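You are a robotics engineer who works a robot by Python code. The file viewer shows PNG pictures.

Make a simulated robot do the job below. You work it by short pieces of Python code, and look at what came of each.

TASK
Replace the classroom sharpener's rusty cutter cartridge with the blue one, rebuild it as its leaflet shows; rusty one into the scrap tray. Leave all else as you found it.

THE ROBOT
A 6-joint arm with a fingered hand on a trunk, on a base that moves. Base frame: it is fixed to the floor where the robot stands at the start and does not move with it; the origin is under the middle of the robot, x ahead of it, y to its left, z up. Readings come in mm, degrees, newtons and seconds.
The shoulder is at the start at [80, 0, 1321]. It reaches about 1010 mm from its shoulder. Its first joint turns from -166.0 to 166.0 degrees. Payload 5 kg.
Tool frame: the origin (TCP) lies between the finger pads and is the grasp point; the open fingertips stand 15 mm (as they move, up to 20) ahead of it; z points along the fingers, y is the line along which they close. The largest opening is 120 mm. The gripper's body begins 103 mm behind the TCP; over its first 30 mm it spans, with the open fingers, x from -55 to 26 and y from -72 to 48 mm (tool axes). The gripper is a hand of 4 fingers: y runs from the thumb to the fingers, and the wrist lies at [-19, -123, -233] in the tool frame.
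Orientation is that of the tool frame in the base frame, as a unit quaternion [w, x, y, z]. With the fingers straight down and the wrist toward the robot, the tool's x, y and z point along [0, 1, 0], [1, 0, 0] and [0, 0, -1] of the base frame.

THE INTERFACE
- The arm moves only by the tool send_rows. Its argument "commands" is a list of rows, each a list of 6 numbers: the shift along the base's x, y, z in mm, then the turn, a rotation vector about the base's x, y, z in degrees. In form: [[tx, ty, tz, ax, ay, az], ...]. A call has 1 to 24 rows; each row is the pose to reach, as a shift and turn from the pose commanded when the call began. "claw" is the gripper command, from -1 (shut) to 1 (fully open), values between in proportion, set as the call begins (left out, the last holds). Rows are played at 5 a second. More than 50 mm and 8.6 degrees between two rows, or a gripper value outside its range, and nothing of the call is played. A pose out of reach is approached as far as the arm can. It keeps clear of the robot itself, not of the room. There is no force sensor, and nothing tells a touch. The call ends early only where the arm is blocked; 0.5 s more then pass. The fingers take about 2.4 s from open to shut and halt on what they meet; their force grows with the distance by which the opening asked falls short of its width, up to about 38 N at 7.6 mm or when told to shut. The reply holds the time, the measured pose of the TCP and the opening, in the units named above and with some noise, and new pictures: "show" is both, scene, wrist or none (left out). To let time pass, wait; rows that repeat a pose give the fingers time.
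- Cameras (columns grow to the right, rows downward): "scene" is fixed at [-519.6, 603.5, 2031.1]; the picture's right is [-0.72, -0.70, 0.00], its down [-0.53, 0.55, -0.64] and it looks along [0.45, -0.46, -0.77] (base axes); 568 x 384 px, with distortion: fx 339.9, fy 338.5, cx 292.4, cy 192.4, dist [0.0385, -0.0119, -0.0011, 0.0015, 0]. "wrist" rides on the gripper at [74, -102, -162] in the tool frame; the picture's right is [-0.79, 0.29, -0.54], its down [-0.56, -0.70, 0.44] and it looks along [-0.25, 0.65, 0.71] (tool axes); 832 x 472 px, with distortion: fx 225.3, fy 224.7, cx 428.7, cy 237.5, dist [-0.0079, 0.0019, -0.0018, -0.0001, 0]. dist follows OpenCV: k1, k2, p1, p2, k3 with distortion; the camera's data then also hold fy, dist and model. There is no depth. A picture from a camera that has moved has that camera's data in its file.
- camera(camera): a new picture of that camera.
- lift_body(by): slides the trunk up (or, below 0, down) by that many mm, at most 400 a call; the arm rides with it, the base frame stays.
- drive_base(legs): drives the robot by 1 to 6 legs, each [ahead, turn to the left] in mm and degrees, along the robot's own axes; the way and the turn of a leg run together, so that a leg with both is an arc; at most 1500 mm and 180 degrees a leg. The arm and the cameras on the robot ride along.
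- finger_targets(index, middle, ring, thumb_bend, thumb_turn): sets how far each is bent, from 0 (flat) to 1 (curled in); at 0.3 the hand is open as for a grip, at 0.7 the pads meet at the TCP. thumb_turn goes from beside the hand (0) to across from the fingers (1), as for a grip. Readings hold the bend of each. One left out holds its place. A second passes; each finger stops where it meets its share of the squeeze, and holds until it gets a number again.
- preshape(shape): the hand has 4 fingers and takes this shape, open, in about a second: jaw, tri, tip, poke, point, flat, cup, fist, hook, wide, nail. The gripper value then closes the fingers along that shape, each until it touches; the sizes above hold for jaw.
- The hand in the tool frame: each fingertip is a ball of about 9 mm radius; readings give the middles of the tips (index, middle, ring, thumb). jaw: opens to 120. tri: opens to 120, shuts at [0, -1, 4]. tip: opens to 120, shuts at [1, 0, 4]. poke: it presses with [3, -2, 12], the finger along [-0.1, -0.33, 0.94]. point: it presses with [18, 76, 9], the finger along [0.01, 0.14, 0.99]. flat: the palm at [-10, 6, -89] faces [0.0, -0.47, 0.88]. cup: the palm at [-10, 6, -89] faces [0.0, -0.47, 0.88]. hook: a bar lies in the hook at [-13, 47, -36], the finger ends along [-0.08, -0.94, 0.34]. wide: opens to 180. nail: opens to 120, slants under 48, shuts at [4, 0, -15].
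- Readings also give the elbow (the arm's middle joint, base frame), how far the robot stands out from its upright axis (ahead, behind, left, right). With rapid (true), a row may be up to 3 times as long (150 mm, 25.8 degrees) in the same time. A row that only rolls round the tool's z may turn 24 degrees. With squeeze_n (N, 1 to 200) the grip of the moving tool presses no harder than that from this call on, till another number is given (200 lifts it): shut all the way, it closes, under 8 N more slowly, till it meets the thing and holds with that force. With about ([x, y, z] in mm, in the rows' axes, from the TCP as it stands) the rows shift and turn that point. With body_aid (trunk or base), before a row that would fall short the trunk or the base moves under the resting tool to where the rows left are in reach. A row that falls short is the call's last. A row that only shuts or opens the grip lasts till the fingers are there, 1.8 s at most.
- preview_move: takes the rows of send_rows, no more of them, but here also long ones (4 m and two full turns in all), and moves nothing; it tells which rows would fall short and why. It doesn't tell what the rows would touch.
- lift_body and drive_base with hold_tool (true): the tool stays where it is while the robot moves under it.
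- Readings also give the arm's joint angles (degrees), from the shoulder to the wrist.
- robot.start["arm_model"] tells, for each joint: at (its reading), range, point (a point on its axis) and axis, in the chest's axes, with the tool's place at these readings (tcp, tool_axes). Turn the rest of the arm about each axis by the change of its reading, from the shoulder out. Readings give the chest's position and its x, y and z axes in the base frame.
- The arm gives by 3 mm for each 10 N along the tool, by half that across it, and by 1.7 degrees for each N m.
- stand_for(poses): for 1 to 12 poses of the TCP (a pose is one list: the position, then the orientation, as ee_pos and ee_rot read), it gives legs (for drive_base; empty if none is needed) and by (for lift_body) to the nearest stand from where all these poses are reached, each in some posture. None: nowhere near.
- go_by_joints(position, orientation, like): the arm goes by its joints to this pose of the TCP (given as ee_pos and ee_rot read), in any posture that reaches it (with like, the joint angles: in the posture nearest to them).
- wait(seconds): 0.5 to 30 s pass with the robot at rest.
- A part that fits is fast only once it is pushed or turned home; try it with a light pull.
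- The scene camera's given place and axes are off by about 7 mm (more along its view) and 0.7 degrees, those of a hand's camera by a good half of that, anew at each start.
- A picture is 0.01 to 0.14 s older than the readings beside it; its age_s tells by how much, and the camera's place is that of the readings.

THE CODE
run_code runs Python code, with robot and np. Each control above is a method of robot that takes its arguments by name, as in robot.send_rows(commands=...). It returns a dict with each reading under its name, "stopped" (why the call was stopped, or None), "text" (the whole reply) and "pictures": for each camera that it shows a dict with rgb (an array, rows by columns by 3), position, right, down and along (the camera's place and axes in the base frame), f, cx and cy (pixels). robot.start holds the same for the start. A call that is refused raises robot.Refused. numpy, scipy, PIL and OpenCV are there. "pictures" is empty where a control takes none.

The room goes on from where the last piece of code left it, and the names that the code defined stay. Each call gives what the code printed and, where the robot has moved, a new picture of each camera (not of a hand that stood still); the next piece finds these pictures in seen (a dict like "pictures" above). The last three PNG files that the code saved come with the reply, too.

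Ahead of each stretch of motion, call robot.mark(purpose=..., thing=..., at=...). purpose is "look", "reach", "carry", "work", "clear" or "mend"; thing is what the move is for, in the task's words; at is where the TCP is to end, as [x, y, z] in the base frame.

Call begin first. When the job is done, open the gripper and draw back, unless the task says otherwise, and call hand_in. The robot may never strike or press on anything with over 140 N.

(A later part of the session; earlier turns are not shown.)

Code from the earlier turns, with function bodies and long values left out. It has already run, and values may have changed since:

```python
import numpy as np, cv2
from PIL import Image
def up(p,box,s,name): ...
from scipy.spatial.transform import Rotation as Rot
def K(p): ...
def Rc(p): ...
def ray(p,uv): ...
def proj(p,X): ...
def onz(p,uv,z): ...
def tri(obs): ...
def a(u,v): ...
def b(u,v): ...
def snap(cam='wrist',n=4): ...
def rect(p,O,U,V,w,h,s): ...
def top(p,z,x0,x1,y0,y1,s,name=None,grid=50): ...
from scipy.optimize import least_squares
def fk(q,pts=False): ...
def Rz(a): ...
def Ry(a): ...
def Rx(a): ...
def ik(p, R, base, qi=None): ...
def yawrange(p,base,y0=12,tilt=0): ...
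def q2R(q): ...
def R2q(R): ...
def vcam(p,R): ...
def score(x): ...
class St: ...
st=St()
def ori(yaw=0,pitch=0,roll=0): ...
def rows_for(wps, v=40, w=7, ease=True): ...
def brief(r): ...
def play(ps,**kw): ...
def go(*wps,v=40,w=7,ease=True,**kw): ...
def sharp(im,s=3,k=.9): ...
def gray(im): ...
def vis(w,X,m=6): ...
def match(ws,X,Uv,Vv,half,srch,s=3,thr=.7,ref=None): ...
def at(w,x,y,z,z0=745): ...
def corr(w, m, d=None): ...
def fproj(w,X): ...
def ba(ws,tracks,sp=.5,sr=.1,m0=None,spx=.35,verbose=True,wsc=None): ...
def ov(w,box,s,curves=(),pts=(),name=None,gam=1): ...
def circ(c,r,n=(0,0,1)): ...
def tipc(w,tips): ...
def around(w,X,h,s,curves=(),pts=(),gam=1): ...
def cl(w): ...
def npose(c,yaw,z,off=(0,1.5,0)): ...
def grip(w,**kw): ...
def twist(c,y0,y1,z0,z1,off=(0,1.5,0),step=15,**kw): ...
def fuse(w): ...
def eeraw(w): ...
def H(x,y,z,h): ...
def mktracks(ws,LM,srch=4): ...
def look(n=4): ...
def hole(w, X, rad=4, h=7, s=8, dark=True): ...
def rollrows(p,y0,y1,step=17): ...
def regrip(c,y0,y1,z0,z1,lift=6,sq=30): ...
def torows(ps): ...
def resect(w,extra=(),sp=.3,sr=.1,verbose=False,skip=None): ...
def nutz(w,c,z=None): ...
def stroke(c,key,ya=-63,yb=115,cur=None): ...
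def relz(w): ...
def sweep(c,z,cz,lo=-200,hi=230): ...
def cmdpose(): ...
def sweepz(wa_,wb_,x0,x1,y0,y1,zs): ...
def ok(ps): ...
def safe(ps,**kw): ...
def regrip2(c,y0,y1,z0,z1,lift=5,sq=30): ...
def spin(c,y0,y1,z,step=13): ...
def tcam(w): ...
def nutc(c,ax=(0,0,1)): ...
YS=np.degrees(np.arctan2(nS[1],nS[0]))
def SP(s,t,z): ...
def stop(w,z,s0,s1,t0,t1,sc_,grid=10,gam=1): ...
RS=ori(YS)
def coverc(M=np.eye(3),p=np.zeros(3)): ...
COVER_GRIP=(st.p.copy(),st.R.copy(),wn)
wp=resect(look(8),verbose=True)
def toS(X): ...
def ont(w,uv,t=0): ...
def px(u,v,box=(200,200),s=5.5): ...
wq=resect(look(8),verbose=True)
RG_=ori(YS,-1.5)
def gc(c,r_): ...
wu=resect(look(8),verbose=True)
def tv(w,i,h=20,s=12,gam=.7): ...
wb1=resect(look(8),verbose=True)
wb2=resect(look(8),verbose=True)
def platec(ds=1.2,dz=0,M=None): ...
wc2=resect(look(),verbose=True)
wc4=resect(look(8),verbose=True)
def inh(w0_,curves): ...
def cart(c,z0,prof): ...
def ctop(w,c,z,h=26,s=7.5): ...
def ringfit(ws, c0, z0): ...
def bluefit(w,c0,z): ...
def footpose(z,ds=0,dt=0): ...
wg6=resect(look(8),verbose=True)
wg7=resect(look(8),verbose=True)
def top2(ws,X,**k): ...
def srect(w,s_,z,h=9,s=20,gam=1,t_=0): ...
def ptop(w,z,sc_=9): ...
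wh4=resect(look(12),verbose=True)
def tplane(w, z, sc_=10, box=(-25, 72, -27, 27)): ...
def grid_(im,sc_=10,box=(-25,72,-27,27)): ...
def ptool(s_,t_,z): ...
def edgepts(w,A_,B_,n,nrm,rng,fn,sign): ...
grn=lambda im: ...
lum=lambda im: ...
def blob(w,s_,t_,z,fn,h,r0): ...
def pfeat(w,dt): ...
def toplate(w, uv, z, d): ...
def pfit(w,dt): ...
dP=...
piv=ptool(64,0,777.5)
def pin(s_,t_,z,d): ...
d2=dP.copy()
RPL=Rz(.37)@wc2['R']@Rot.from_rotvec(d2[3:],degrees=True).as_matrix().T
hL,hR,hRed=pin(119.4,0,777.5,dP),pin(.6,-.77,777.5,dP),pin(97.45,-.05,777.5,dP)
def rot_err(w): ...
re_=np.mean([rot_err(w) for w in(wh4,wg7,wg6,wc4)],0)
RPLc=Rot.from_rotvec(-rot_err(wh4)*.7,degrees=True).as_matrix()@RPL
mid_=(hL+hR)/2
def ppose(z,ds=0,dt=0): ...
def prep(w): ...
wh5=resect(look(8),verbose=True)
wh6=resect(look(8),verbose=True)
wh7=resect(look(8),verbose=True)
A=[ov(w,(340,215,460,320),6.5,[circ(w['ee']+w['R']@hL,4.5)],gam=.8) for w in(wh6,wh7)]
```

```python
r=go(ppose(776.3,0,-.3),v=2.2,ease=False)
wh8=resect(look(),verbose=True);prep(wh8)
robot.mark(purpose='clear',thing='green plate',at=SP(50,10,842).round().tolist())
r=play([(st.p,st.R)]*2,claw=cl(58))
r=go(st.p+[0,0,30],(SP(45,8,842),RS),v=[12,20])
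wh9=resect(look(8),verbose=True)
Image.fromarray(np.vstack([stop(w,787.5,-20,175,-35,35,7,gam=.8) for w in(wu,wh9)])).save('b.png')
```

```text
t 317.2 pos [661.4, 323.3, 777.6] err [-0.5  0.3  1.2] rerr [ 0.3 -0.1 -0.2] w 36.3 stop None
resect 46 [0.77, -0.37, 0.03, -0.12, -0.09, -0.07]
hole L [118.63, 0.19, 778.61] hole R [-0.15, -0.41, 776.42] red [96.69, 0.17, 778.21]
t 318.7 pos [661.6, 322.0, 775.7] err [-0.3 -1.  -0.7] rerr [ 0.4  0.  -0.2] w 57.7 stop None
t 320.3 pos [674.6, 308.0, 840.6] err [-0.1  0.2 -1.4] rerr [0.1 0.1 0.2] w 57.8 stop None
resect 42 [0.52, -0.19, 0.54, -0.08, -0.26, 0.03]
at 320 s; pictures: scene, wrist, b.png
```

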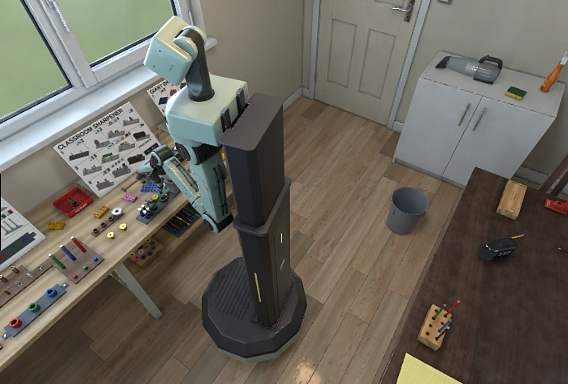

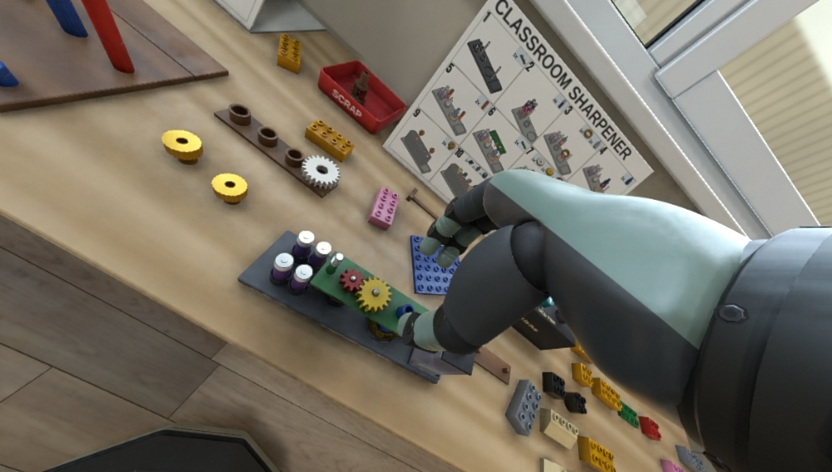

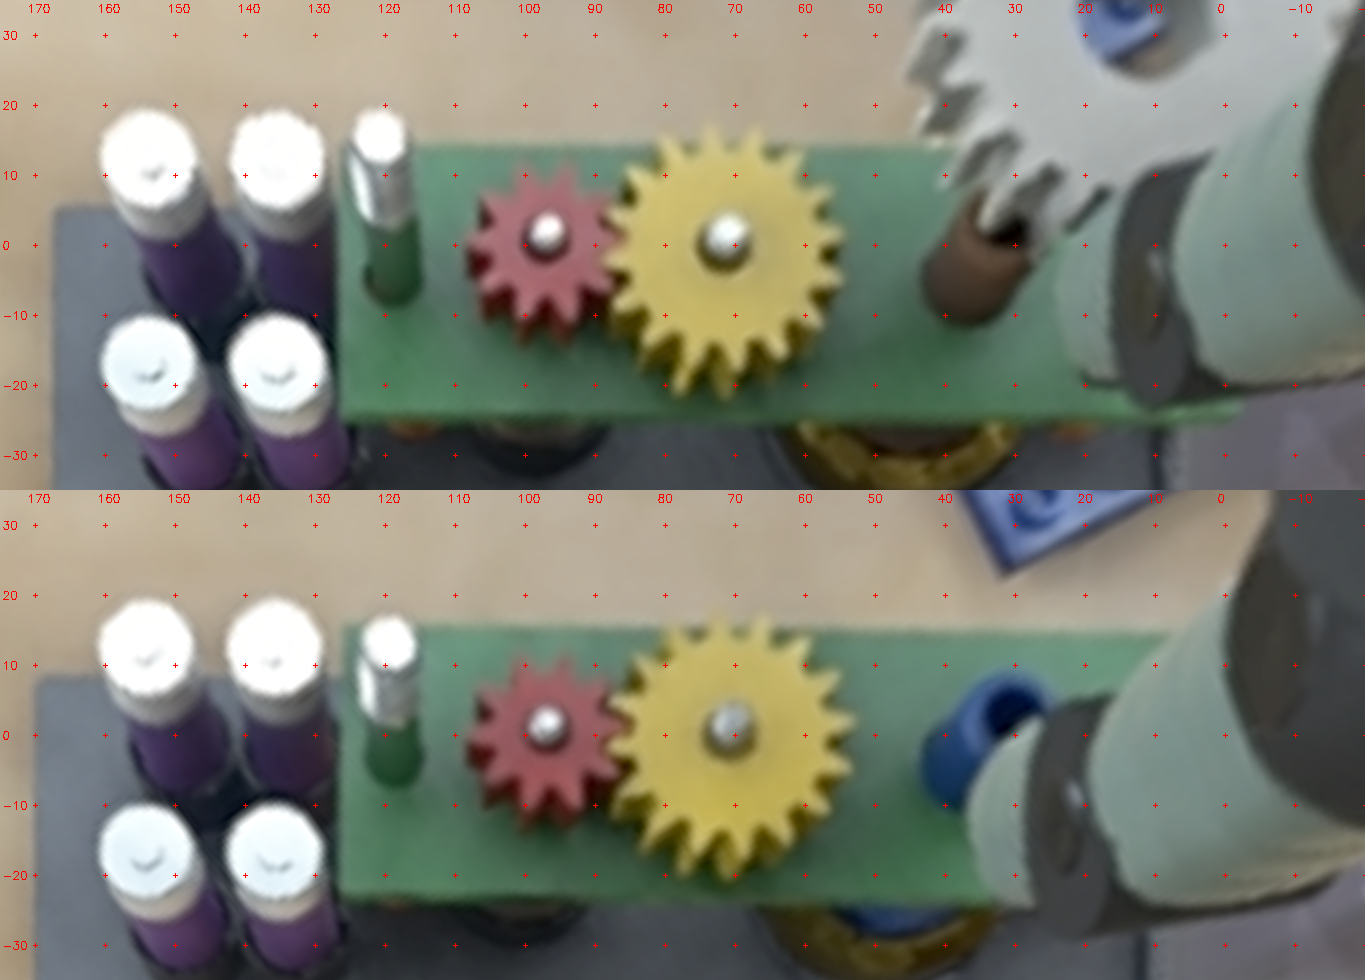

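```python
def gearfit(w,c,N,r0,fn,arc=None):
    # tooth phase (deg, about +z from base x) and centre of a level gear top
    th=np.radians(np.arange(0,360,.5));c=np.array(c,float)
    X=c+r0*np.c_[np.cos(th),np.sin(th),0*th];uv=fproj(w,X).astype(np.float32)
    im=cv2.remap(w['rgb'],uv[None,:,0],uv[None,:,1],cv2.INTER_CUBIC)[0].astype(float);g=fn(im)
    g=g-cv2.blur(np.r_[g,g,g][:,None],(1,int(720/N)))[720:1440,0]
    z=g*np.exp(1j*N*th);out=[]
    for k in range(8):
        zz=np.roll(z,-k*90+45)[:90].mean();out.append((k*45,round(np.degrees(np.angle(zz))/N%(360/N),1),round(abs(zz))))
    return out
YG=SP(70.9,0.1,787.5)
print('yellow',gearfit(wh9,YG,18,15.8,lambda im:im[:,0]))
print('orig yellow',gearfit(wq,SP(70.3,0.1,787.5),18,15.8,lambda im:im[:,0]))
print('orig white',gearfit(wq,SP(32.3,0.1,787.5),26,22,lambda im:im[:,2]))
WG=tri([(w,fproj(w,hole(w,[744,493.2,750.5],rad=7.3,h=11))) for w in(wb1,wb2,wh9,wg7)]);print(WG);WG=WG[0]
for w in(wb1,wh9): print('white',gearfit(w,WG,26,22,lambda im:im[:,2]))
print('line of centres',YS+90)
```

```text
yellow [(0, np.float64(18.5), 16), (45, np.float64(5.0), 14), (90, np.float64(8.4), 19), (135, np.float64(14.5), 24), (180, np.float64(19.4), 25), (225, np.float64(5.0), 25), (270, np.float64(9.9), 25), (315, np.float64(14.7), 24)]
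orig yellow [(0, np.float64(4.3), 9), (45, np.float64(9.3), 14), (90, np.float64(11.5), 23), (135, np.float64(16.3), 32), (180, np.float64(1.7), 24), (225, np.float64(9.0), 19), (270, np.float64(13.2), 13), (315, np.float64(2.6), 20)]
orig white [(0, np.float64(6.8), 8), (45, np.float64(0.7), 4), (90, np.float64(4.9), 13), (135, np.float64(12.3), 19), (180, np.float64(4.8), 12), (225, np.float64(1.9), 7), (270, np.float64(7.6), 13), (315, np.float64(0.5), 10)]
(array([743.2, 493.3, 750.3]), [0.0, 0.1, 0.1, 0.1])
white [(0, np.float64(12.6), 13), (45, np.float64(5.5), 10), (90, np.float64(12.9), 13), (135, np.float64(5.2), 13), (180, np.float64(13.1), 15), (225, np.float64(6.6), 18), (270, np.float64(0.1), 17), (315, np.float64(5.7), 15)]
white [(0, np.float64(13.8), 17), (45, np.float64(5.3), 16), (90, np.float64(11.8), 11), (135, np.float64(6.4), 12), (180, np.float64(13.1), 13), (225, np.float64(6.4), 19), (270, np.float64(13.3), 14), (315, np.float64(7.1), 9)]
line of centres 105.8725426775981
at 320 s; pictures: none, as the robot has not moved
```

```python
def phase(w,c,N,r0,ch,secs=range(8)):
    o=gearfit(w,c,N,r0,lambda im:im[:,ch]);z=sum(o[k][2]*np.exp(1j*np.radians(o[k][1]*N)) for k in secs)
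    return round(float(np.degrees(np.angle(z))/N%(360/N)),2),[float(x[1]) for x in o]
LC=YS+90
def meshoff(py,pw):
    # along the pitch line, mm between the white tooth and the yellow gap
    gy=((py+11.25-(LC+180))+11.25)%22.5-11.25;tw=((pw-LC)+180/22)%(360/22)-180/22
    return round(np.radians(gy)*16+np.radians(tw)*22,2),round(gy,1),round(tw,1)
py0=phase(wq,SP(70.3,0.1,787.5),16,16.3,0,[1,2,3,4,5]);pw0=phase(wq,SP(32.3,0.1,787.5),22,22.3,2,[0,2,3,4,6,7]);print(py0,pw0,meshoff(py0[0],pw0[0]))
py=phase(wh9,YG,16,16.3,0);print('yellow now',py)
pws=[phase(w,WG,22,22.3,2) for w in(wb1,wh9,wg7)];print(pws)
pw=np.mean([x[0] for x in pws]);print(meshoff(py[0],pw))
```

```text
(2.7, [6.5, 3.6, 2.3, 1.8, 2.2, 4.6, 2.6, 8.2]) (7.37, [8.6, 7.0, 5.9, 6.4, 6.0, 8.8, 9.1, 9.0]) (np.float64(-0.66), np.float64(-1.9), np.float64(-0.3))
yellow now (21.93, [21.4, 22.0, 20.7, 21.8, 21.7, 22.5, 22.5, 22.3])
[(15.39, [14.5, 14.7, 14.9, 15.0, 15.7, 16.1, 16.0, 15.6]), (15.59, [16.2, 14.8, 13.7, 15.1, 15.8, 16.0, 16.0, 0.8]), (15.61, [0.5, 15.1, 13.8, 14.6, 15.1, 15.8, 0.0, 1.1])]
(np.float64(1.56), np.float64(-5.2), np.float64(7.8))
at 320 s; pictures: none, as the robot has not moved
```

```python
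RW=ori(YS+4.3,-1.5);gin=np.array([0,1.7,-2.0])
pw_=WG-RW@gin;print(pw_)
robot.mark(purpose='reach',thing='white gear',at=pw_.round().tolist())
r=safe(rows_for([(np.array([725,440,835.]),RW),(pw_+[0,0,45],RW),(pw_+[0,0,14],RW),(pw_,RW)],v=[35,28,15,7]),claw=cl(56))
wi1=resect(look(8),verbose=True);print(wi1['R'].T@(WG-wi1['ee']),r['fingertips'])
ov(wi1,(370,220,490,350),7,[circ(WG,24),circ(WG,7.5)]+tipc(wi1,[r['fingertips'][i] for i in(0,1,3)]),gam=1,name='a.png');
```

```text
[741.6 492.7 748.3]
t 323.0 pos [743.1, 494.0, 749.8] err [1.5 1.3 1.5] rerr [ 0.2  0.1 -0.1] w 57.3 stop None
resect 21 [-0.43, -1.41, -0.62, -0.14, -0.09, 0.0]
[ 0.5  0.7 -1.1] [[11.0, 37.5, 4.0], [-10.8, 38.5, 4.8], [-33.1, -7.9, -64.7], [0.1, -37.4, 2.6]]
at 323 s; pictures: scene, wrist, a.png
```

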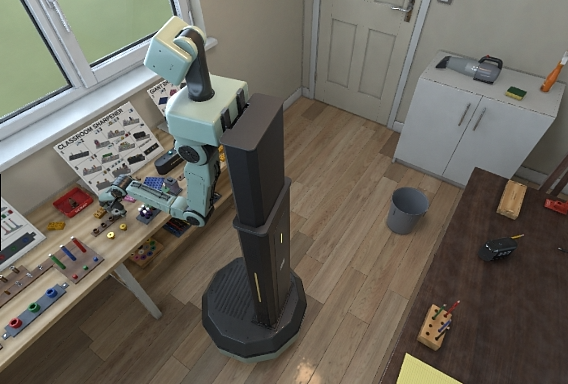

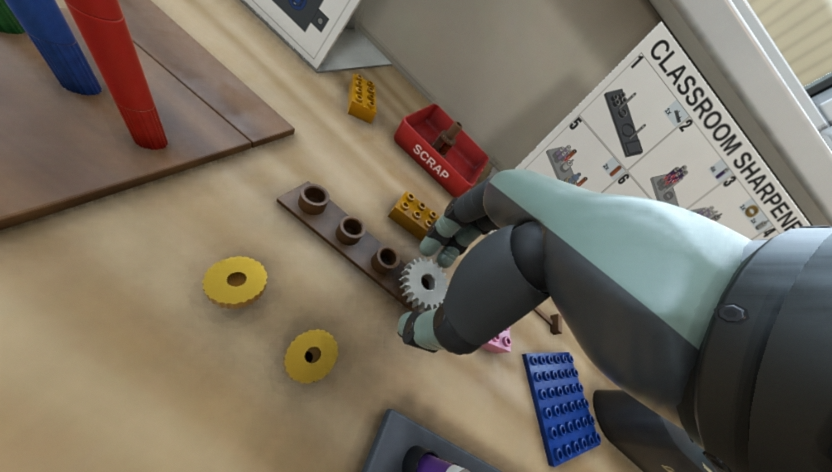

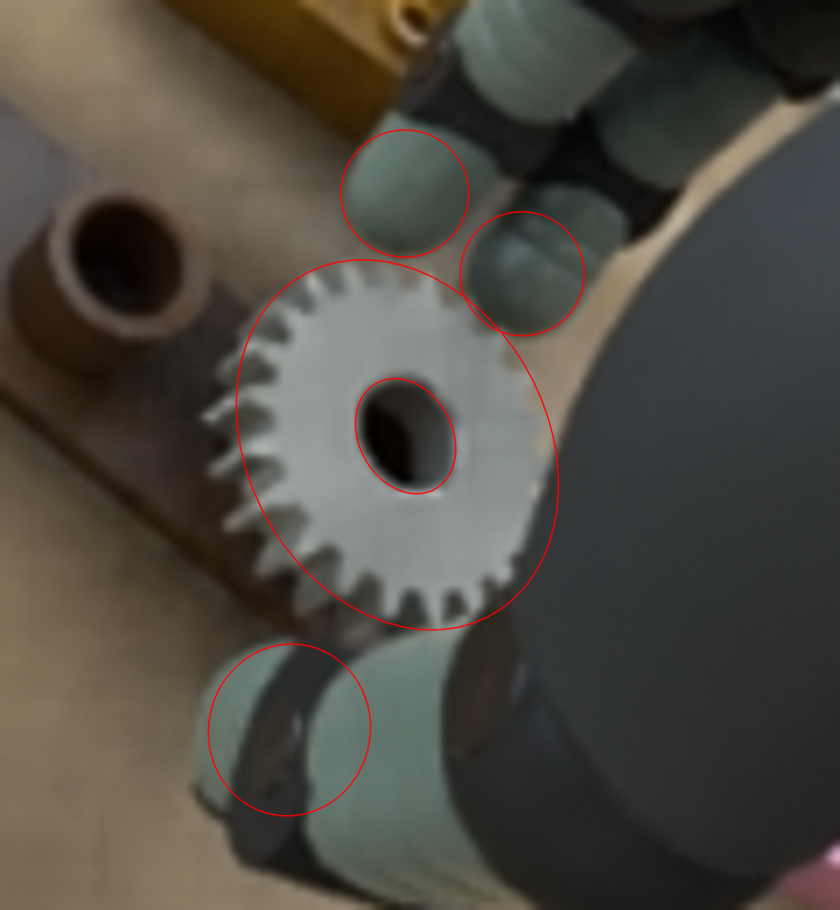

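```python
robot.mark(purpose='carry',thing='white gear',at=SP(32.3,-1.7,785.5).round().tolist())
q=(st.p+RW@np.array([.4,-.7,1.3]),RW)
r=play([q]*4,claw=cl(33),squeeze_n=5);r=play([q])
wi2=resect(look(8),verbose=True);print(wi2['R'].T@(WG-wi2['ee']),r['fingertips'])
r=go(st.p+[0,0,12],v=4,ease=False)
wi3=resect(look(8),verbose=True);print(r['fingertips'])
g1=wi2['R'].T@(WG-wi2['ee'])
A=[ov(tcam(w),(380,230,470,335),8,[circ(g1,24),circ(g1,7.5)],gam=1) for w in(wi2,wi3)]
Image.fromarray(np.hstack(A)).save('a.png')
```

```text
t 324.3 pos [741.3, 492.6, 747.4] err [ 0.4 -0.2  0.4] rerr [ 0.2  0.1 -0.1] w 42.1 stop None
t 324.9 pos [741.3, 492.7, 747.4] err [ 0.4 -0.1  0.4] rerr [ 0.2  0.1 -0.1] w 41.1 stop None
resect 23 [0.36, -0.05, -0.15, -0.12, -0.13, 0.06]
[ 0.1  1.7 -3. ] [[10.7, 29.1, 4.9], [-10.9, 28.8, 3.7], [-32.9, -7.2, -75.4], [-0.1, -31.2, 2.2]]
t 326.0 pos [740.7, 491.9, 758.7] err [-0.2 -0.9 -0.3] rerr [ 0.2  0.1 -0.1] w 40.9 stop None
resect 19 [0.42, 0.59, 0.36, -0.09, -0.12, 0.07]
[[10.7, 29.1, 4.9], [-10.9, 28.8, 3.7], [-32.9, -5.7, -76.0], [-0.1, -31.2, 2.2]]
at 326 s; pictures: scene, wrist, a.png
```

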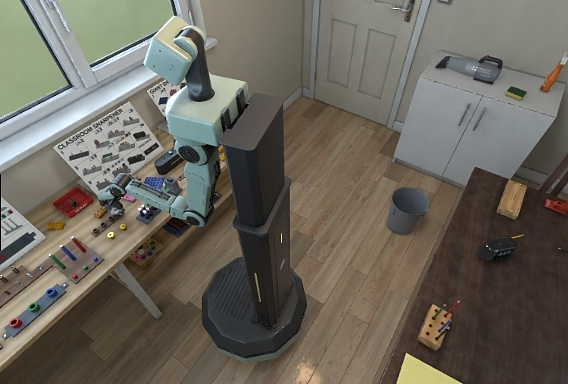

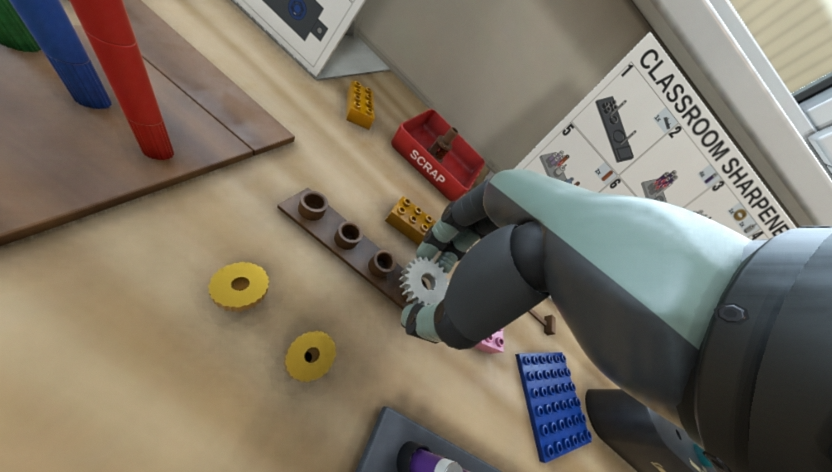

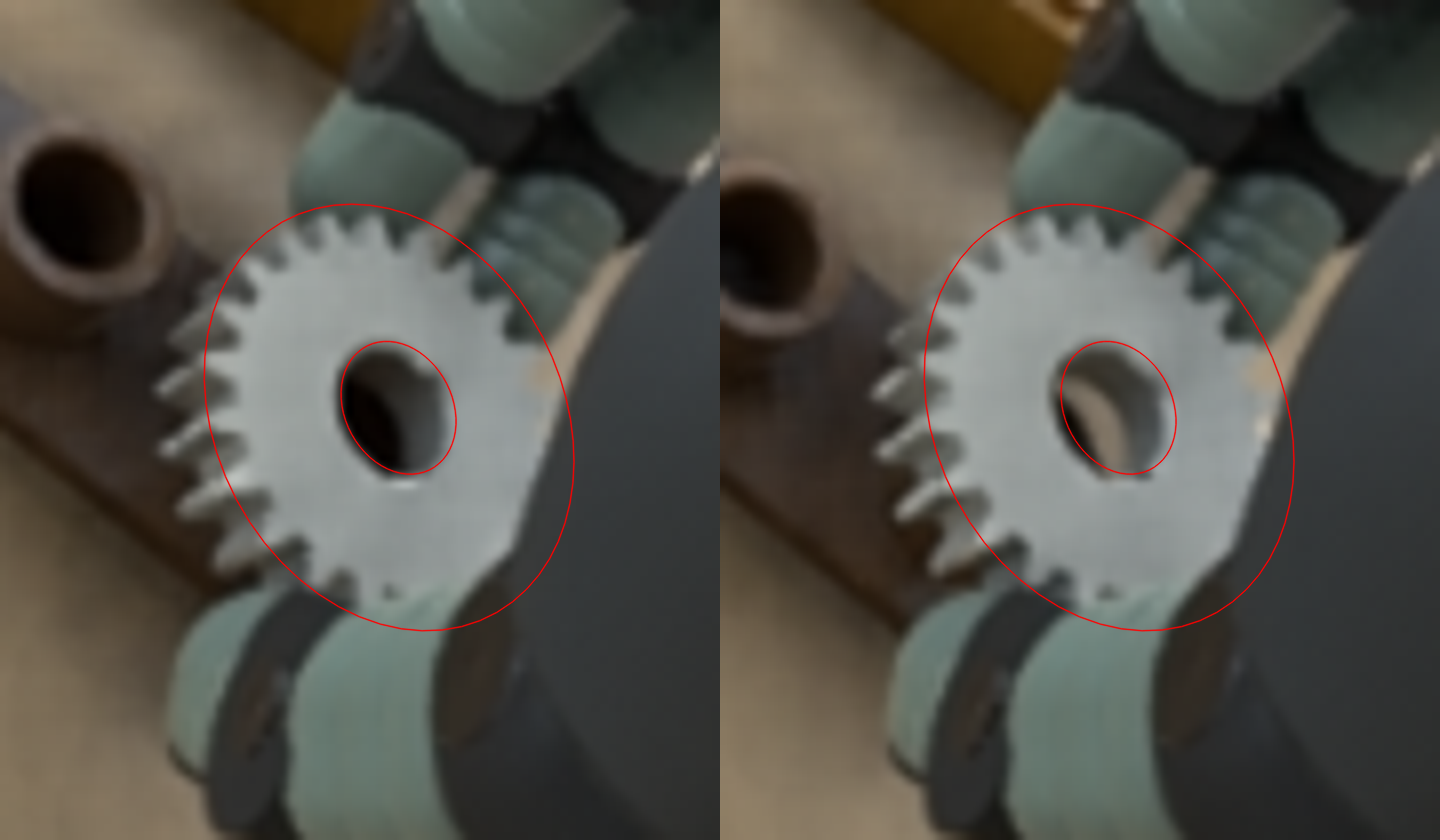

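```python
r=safe(rows_for([(np.array([738,470,800.]),RW),(SP(70,35,836),RG_),(SP(32,-1.2,830),RG_),(SP(32,-1.2,805),RG_)],v=[18,32,22,9]))
wi4=resect(look(8),verbose=True);print(r['fingertips'])
def gtool(w):
    # gear centre in the hand from its bore's rim, against the picture taken on the cup
    out=[]
    for x in(wi1,w):
        c=tcam(x);z=(wi1['R'].T@(WG-wi1['ee']))[2] if x is wi1 else g1[2]
        X=np.array([.4,1.,z]);ex,ey=np.array([1.,0,0]),np.array([0,1.,0])
        g=gray(rect(c,X-12*ex-12*ey,ex,ey,24,24,10));g=cv2.GaussianBlur(g,(0,0),2);P=[]
        for a_ in np.arange(0,360,10):
            rr=np.arange(5,10.5,.1);pr=g[((12+rr*np.sin(np.radians(a_)))*10).astype(int),((12+rr*np.cos(np.radians(a_)))*10).astype(int)]
            d=np.gradient(pr);k=d.argmax()
            if d[k]>1.0:P.append(X[:2]+rr[k]*np.array([np.cos(np.radians(a_)),np.sin(np.radians(a_))]))
        P=np.array(P);s=least_squares(lambda v:np.linalg.norm(P-v[:2],axis=1)-v[2],[0,1,7.3],loss='soft_l1',f_scale=.15);out.append(s.x)
    return np.r_[out[1][:2]-out[0][:2]+(wi1['R'].T@(WG-wi1['ee']))[:2],g1[2]],out
for w in(wi2,wi3,wi4): print(gtool(w))
g2=gtool(wi3)[0];G=wi4['ee']+wi4['R']@g2;print('gear',toS(G))
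pwn=phase(wi4,G,22,22.3,2,[0,1,2,3]);pyn=phase(wi4,YG,16,16.3,0,[1,2,3,4]);print(pwn,pyn,meshoff(py[0],pwn[0]))
print('same sectors on the cup',phase(wi1,WG,22,22.3,2,[0,1,2,3]))
ov(wi4,(350,220,480,340),8,[circ(G,24),circ(G,7.5),circ(SP(32.3,0.2,793.5),5.5)],name='a.png');
```

```text
t 329.1 pos [669.5, 292.5, 805.3] err [ 0.1 -0.3  0.3] rerr [-0.  -0.1 -0. ] w 40.9 stop None
resect 47 [0.52, -0.37, -0.2, -0.15, -0.0, -0.01]
[[10.7, 29.1, 4.9], [-10.9, 28.8, 3.7], [-32.9, -5.7, -76.0], [-0.1, -31.2, 2.2]]
(array([ 0.8,  0.4, -3. ]), [array([0.4, 1.1, 7.1]), array([0.7, 0.8, 7.2])])
(array([ 1.2,  0. , -3. ]), [array([0.4, 1.1, 7.1]), array([1.1, 0.4, 7.4])])
(array([ 1.1,  0.1, -3. ]), [array([0.4, 1.1, 7.1]), array([1. , 0.5, 7.3])])
gear [ 32.4  -0.8 808.1]
(8.59, [8.5, 8.3, 8.8, 8.8, 8.8, 2.3, 1.0, 11.7]) (21.37, [20.7, 20.2, 19.0, 21.9, 0.2, 1.1, 1.1, 0.2]) (np.float64(-1.1), np.float64(-5.2), np.float64(0.9))
same sectors on the cup (14.11, [14.4, 14.1, 13.5, 14.4, 15.0, 0.8, 1.6, 2.2])
at 329 s; pictures: scene, wrist, a.png
```

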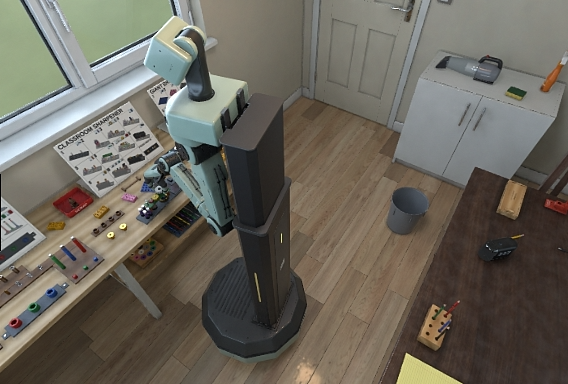

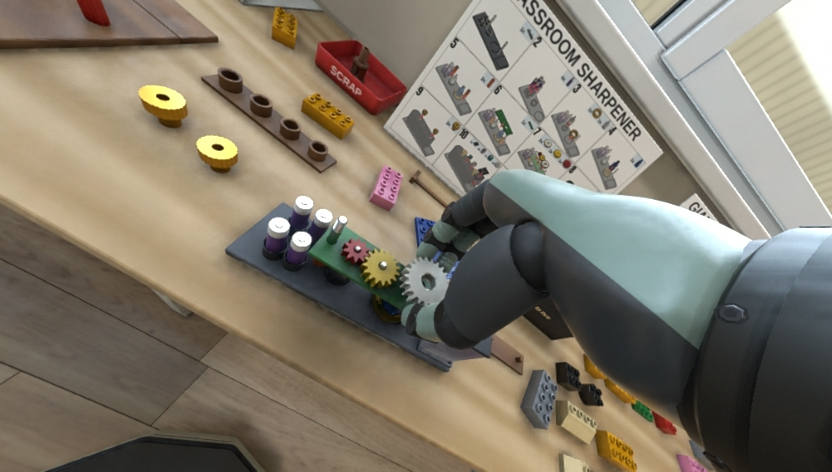

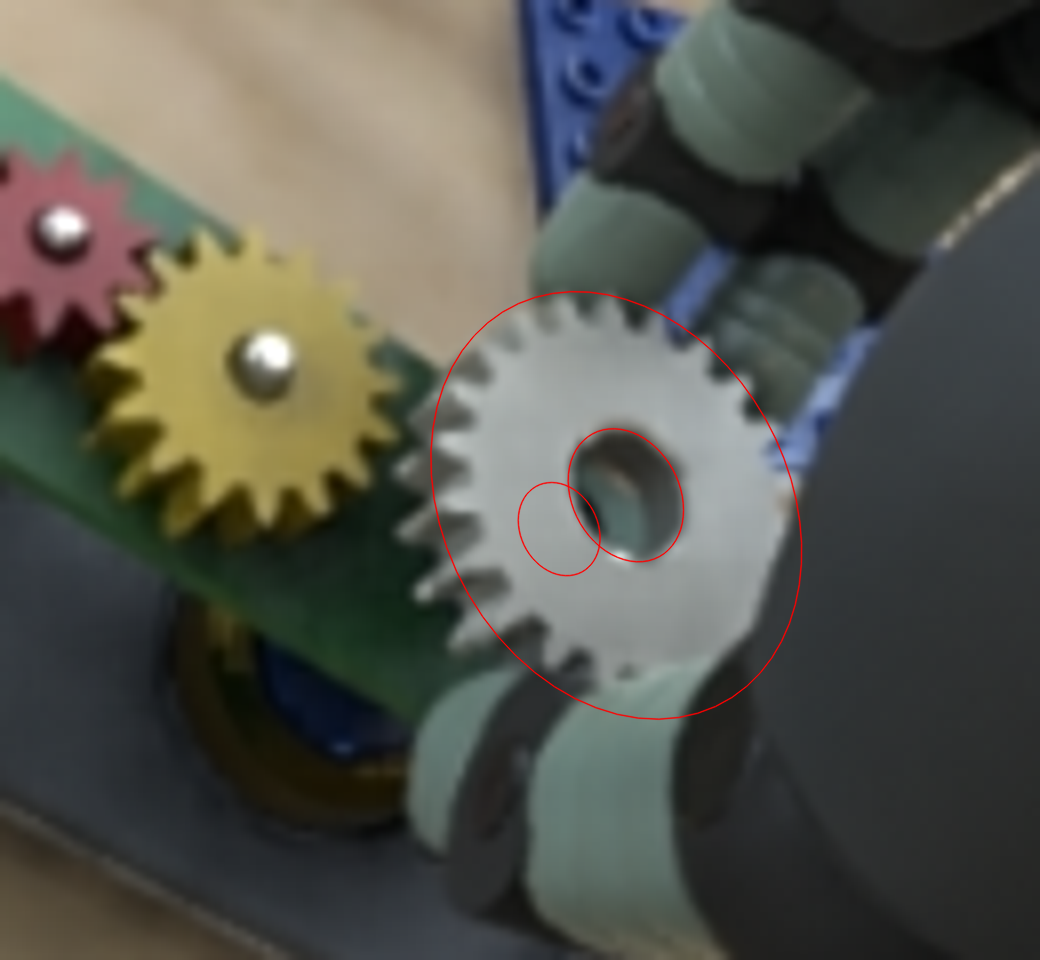

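```python
RW2=ori(YS+.9,-1.5)
r=go((SP(32.0,-.5,802),RW2),(SP(32.0,-.5,796),RW2),v=[3,1.5],ease=False)
wi5=resect(look(),verbose=True);print(toS(wi5['ee']+wi5['R']@g2))
stuck=r['ee_pos'][2]-st.p[2]>1.8
if not stuck:
    r=go((SP(32.0,-.5,789),RW2),v=1.6,ease=False)
wi6=resect(look(),verbose=True);print(toS(wi6['ee']+wi6['R']@g2))
A=[ov(tcam(w),(360,230,470,335),7,[circ(g2,24),circ(g2,7.5)],gam=1) for w in(wi5,wi6)]
Image.fromarray(np.hstack(A)).save('a.png')
```

```text
t 330.6 pos [670.0, 293.3, 796.1] err [-0.1  0.4  0.1] rerr [-0.1  0.  -0.1] w 40.9 stop None
resect 50 [0.38, -0.53, 0.0, -0.14, -0.18, 0.01]
[ 32.9  -0.3 799.1]
t 332.0 pos [670.4, 292.0, 788.9] err [ 0.3 -0.9 -0.1] rerr [-0.1  0.  -0.1] w 40.9 stop None
resect 50 [0.1, 0.26, 0.12, -0.13, -0.13, 0.08]
[ 32.4  -0.3 792. ]
at 332 s; pictures: scene, wrist, a.png
```

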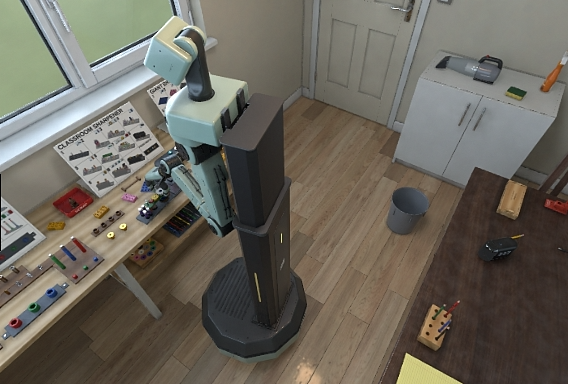

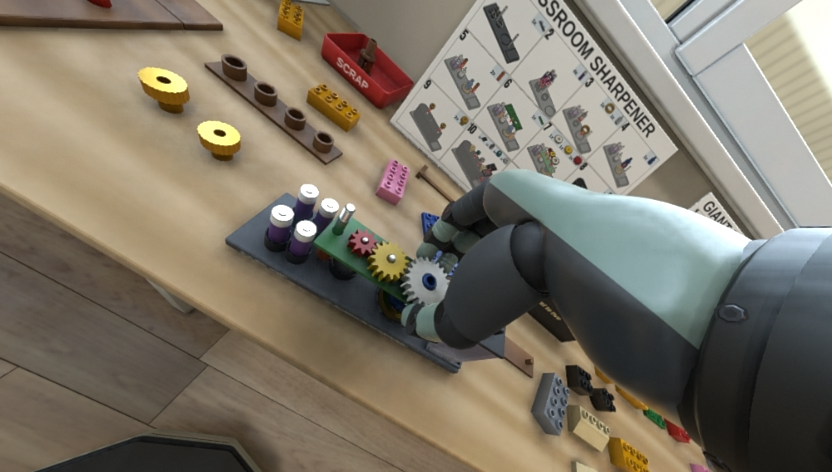

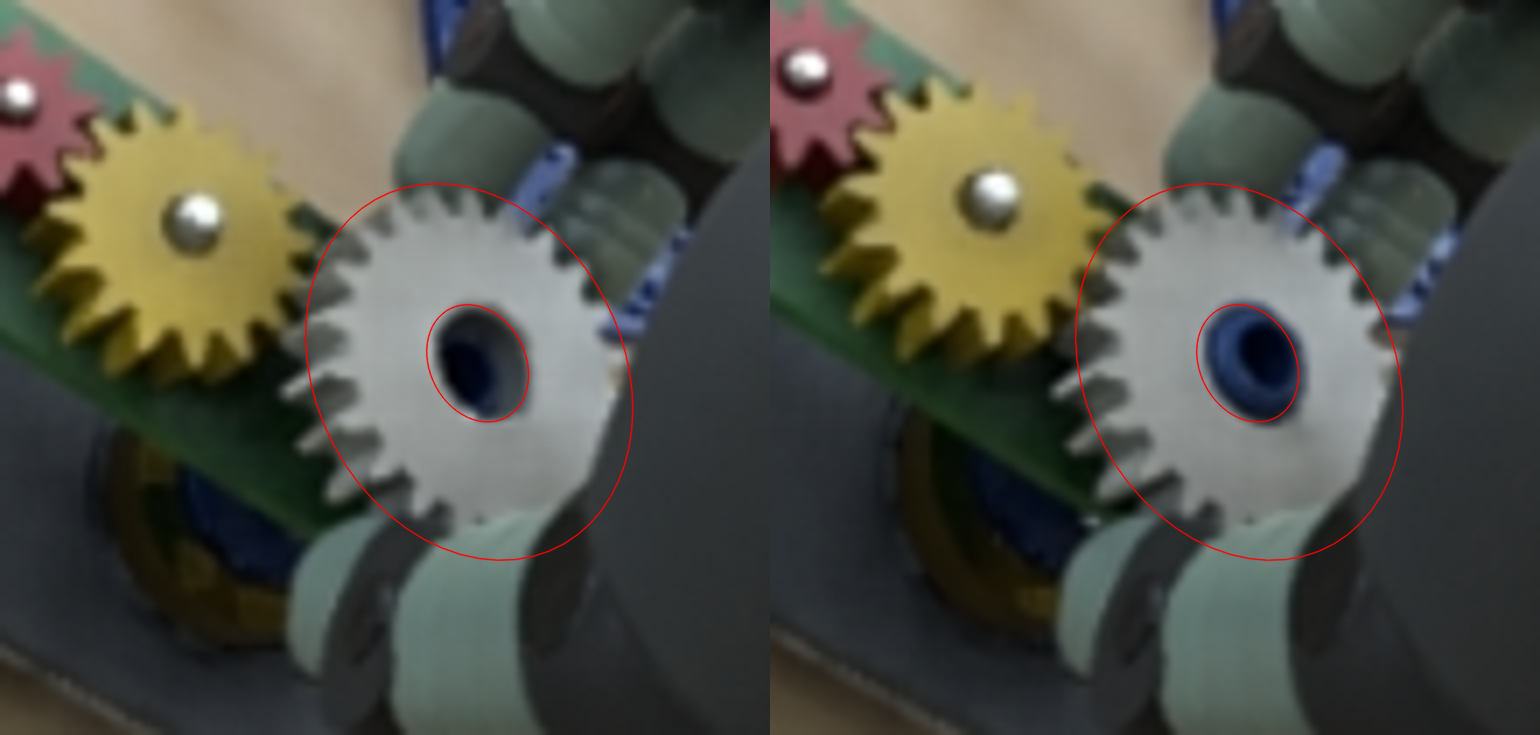

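```python
import inspect
w=look();w=resect(w,verbose=True);print(w['ee'],toS(w['ee']))
Image.fromarray(w['rgb']).save('a.png')
Image.fromarray(np.vstack([stop(w,792,-20,175,-35,35,6),stop(wp,787.5,-20,175,-35,35,6)])).save('b.png')
```

```text
resect 50 [0.09, 0.27, 0.12, -0.13, -0.13, 0.08]
[670.5 292.3 789. ] [ 31.2  -0.3 789. ]
at 332 s; pictures: a.png, b.png
```

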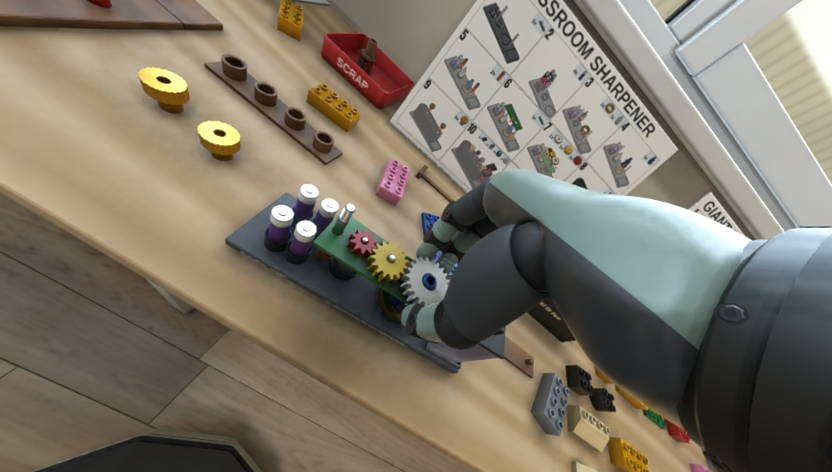

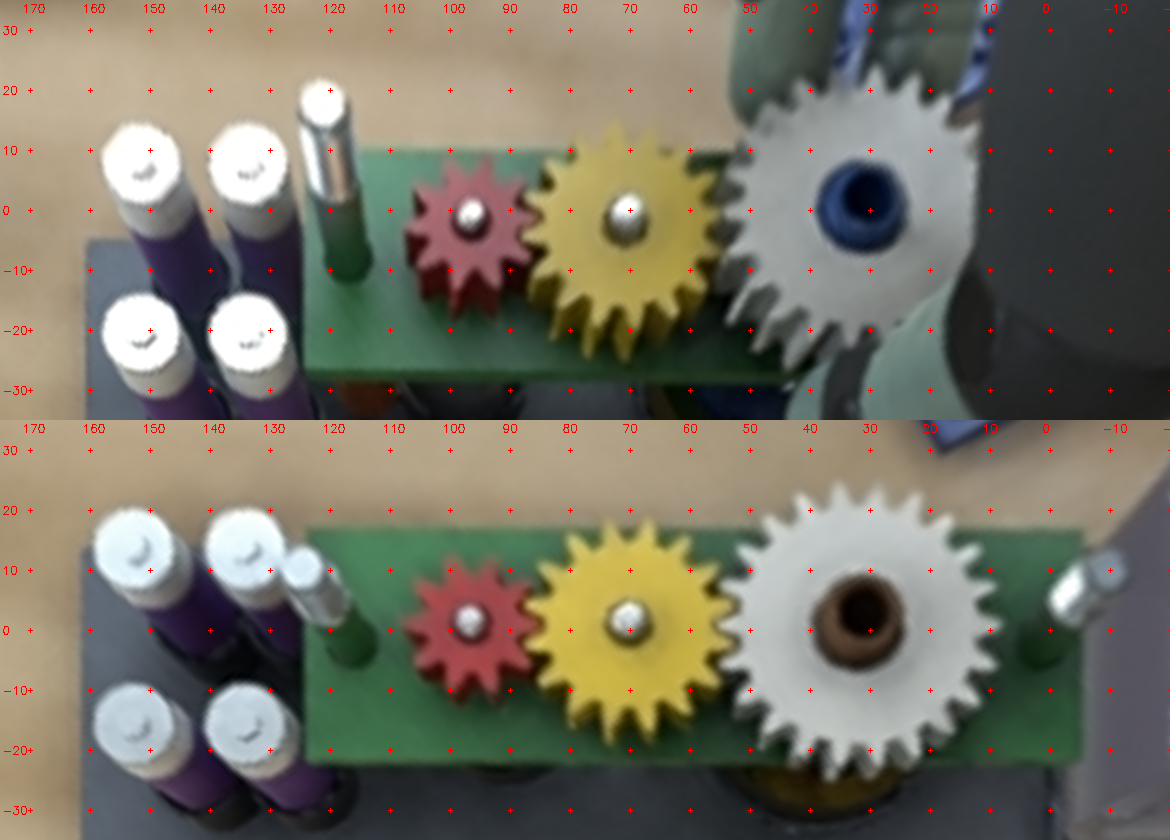

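```python
robot.mark(purpose="carry",thing="white gear",at=SP(32.2,-.5,784.3).round(1).tolist())
go(SP(32.2,-.5,784.3),v=1.6,ease=False)
w=look();w=resect(w,verbose=True);print(w['ee'],toS(w['ee']),st.r['fingertips'])
Image.fromarray(np.vstack([stop(w,787.5,-20,175,-35,35,6),stop(wp,787.5,-20,175,-35,35,6)])).save('b.png')
```

```text
t 332.8 pos [670.4, 293.3, 784.9] err [0.4 0.2 0.6] rerr [-0.1  0.  -0.1] w 40.9 stop None
resect 50 [0.14, -0.66, -0.06, -0.16, -0.18, 0.01]
[670.5 292.6 784.8] [ 31.6  -0.1 784.8] [[10.7, 29.1, 4.9], [-12.4, 29.0, 5.1], [-32.9, -5.7, -76.0], [-0.1, -31.2, 2.2]]
at 333 s; pictures: scene, wrist, b.png
```

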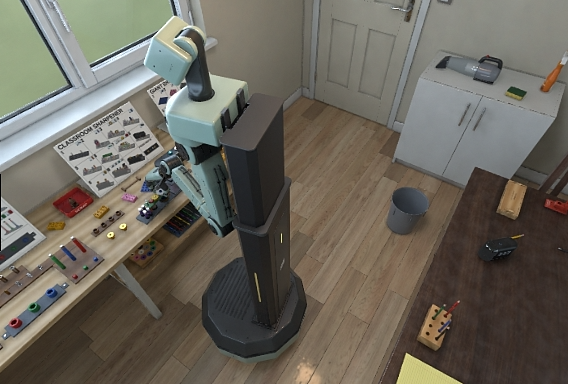

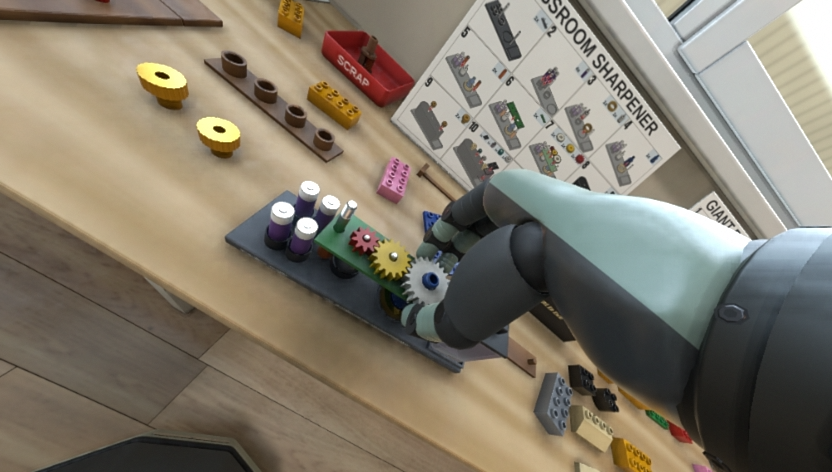

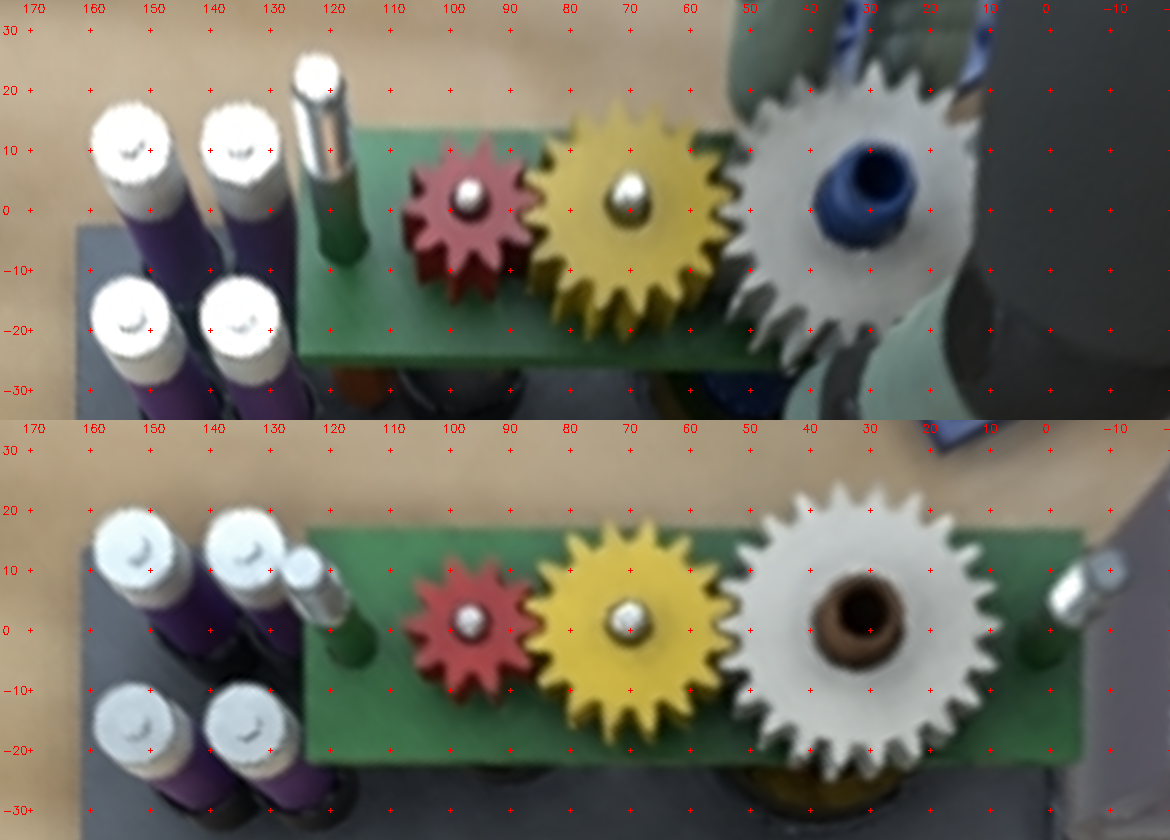

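```python
print(COVER_GRIP[0], wp['ee'], wq['ee'], toS(wp['ee']), toS(wq['ee']))
robot.mark(purpose="clear",thing="white gear",at=SP(32,0,845).round(1).tolist())
grip(58)
go((SP(32.2,-.5,800),RW2),(SP(32,0,845),RS),v=[10,25])
w=look();w=resect(w,verbose=True);wG=w;print(w['ee'],toS(w['ee']))
Image.fromarray(np.vstack([stop(w,787.5,-20,175,-35,35,6),stop(wp,787.5,-20,175,-35,35,6),stop(wq,787.5,-20,175,-35,35,6)])).save('b.png')
```

```text
[862.  122.  781.8] [704.9 264.3 862.6] [668.8 292.9 812.4] [ -5.   25.1 862.6] [ 32.3  -1.8 812.4]
t 334.3 pos [670.0, 293.6, 784.5] err [-0.   0.5  0.2] rerr [-0.1  0.  -0.1] w 58.2 stop None
t 335.7 pos [670.2, 293.4, 846.0] err [-0.3  0.3  1. ] rerr [-0.  -0.3  0.4] w 58.0 stop None
resect 46 [0.35, -0.77, -0.35, -0.11, -0.03, -0.11]
[670.6 292.6 845.6] [ 31.6  -0.1 845.6]
at 336 s; pictures: scene, wrist, b.png
```

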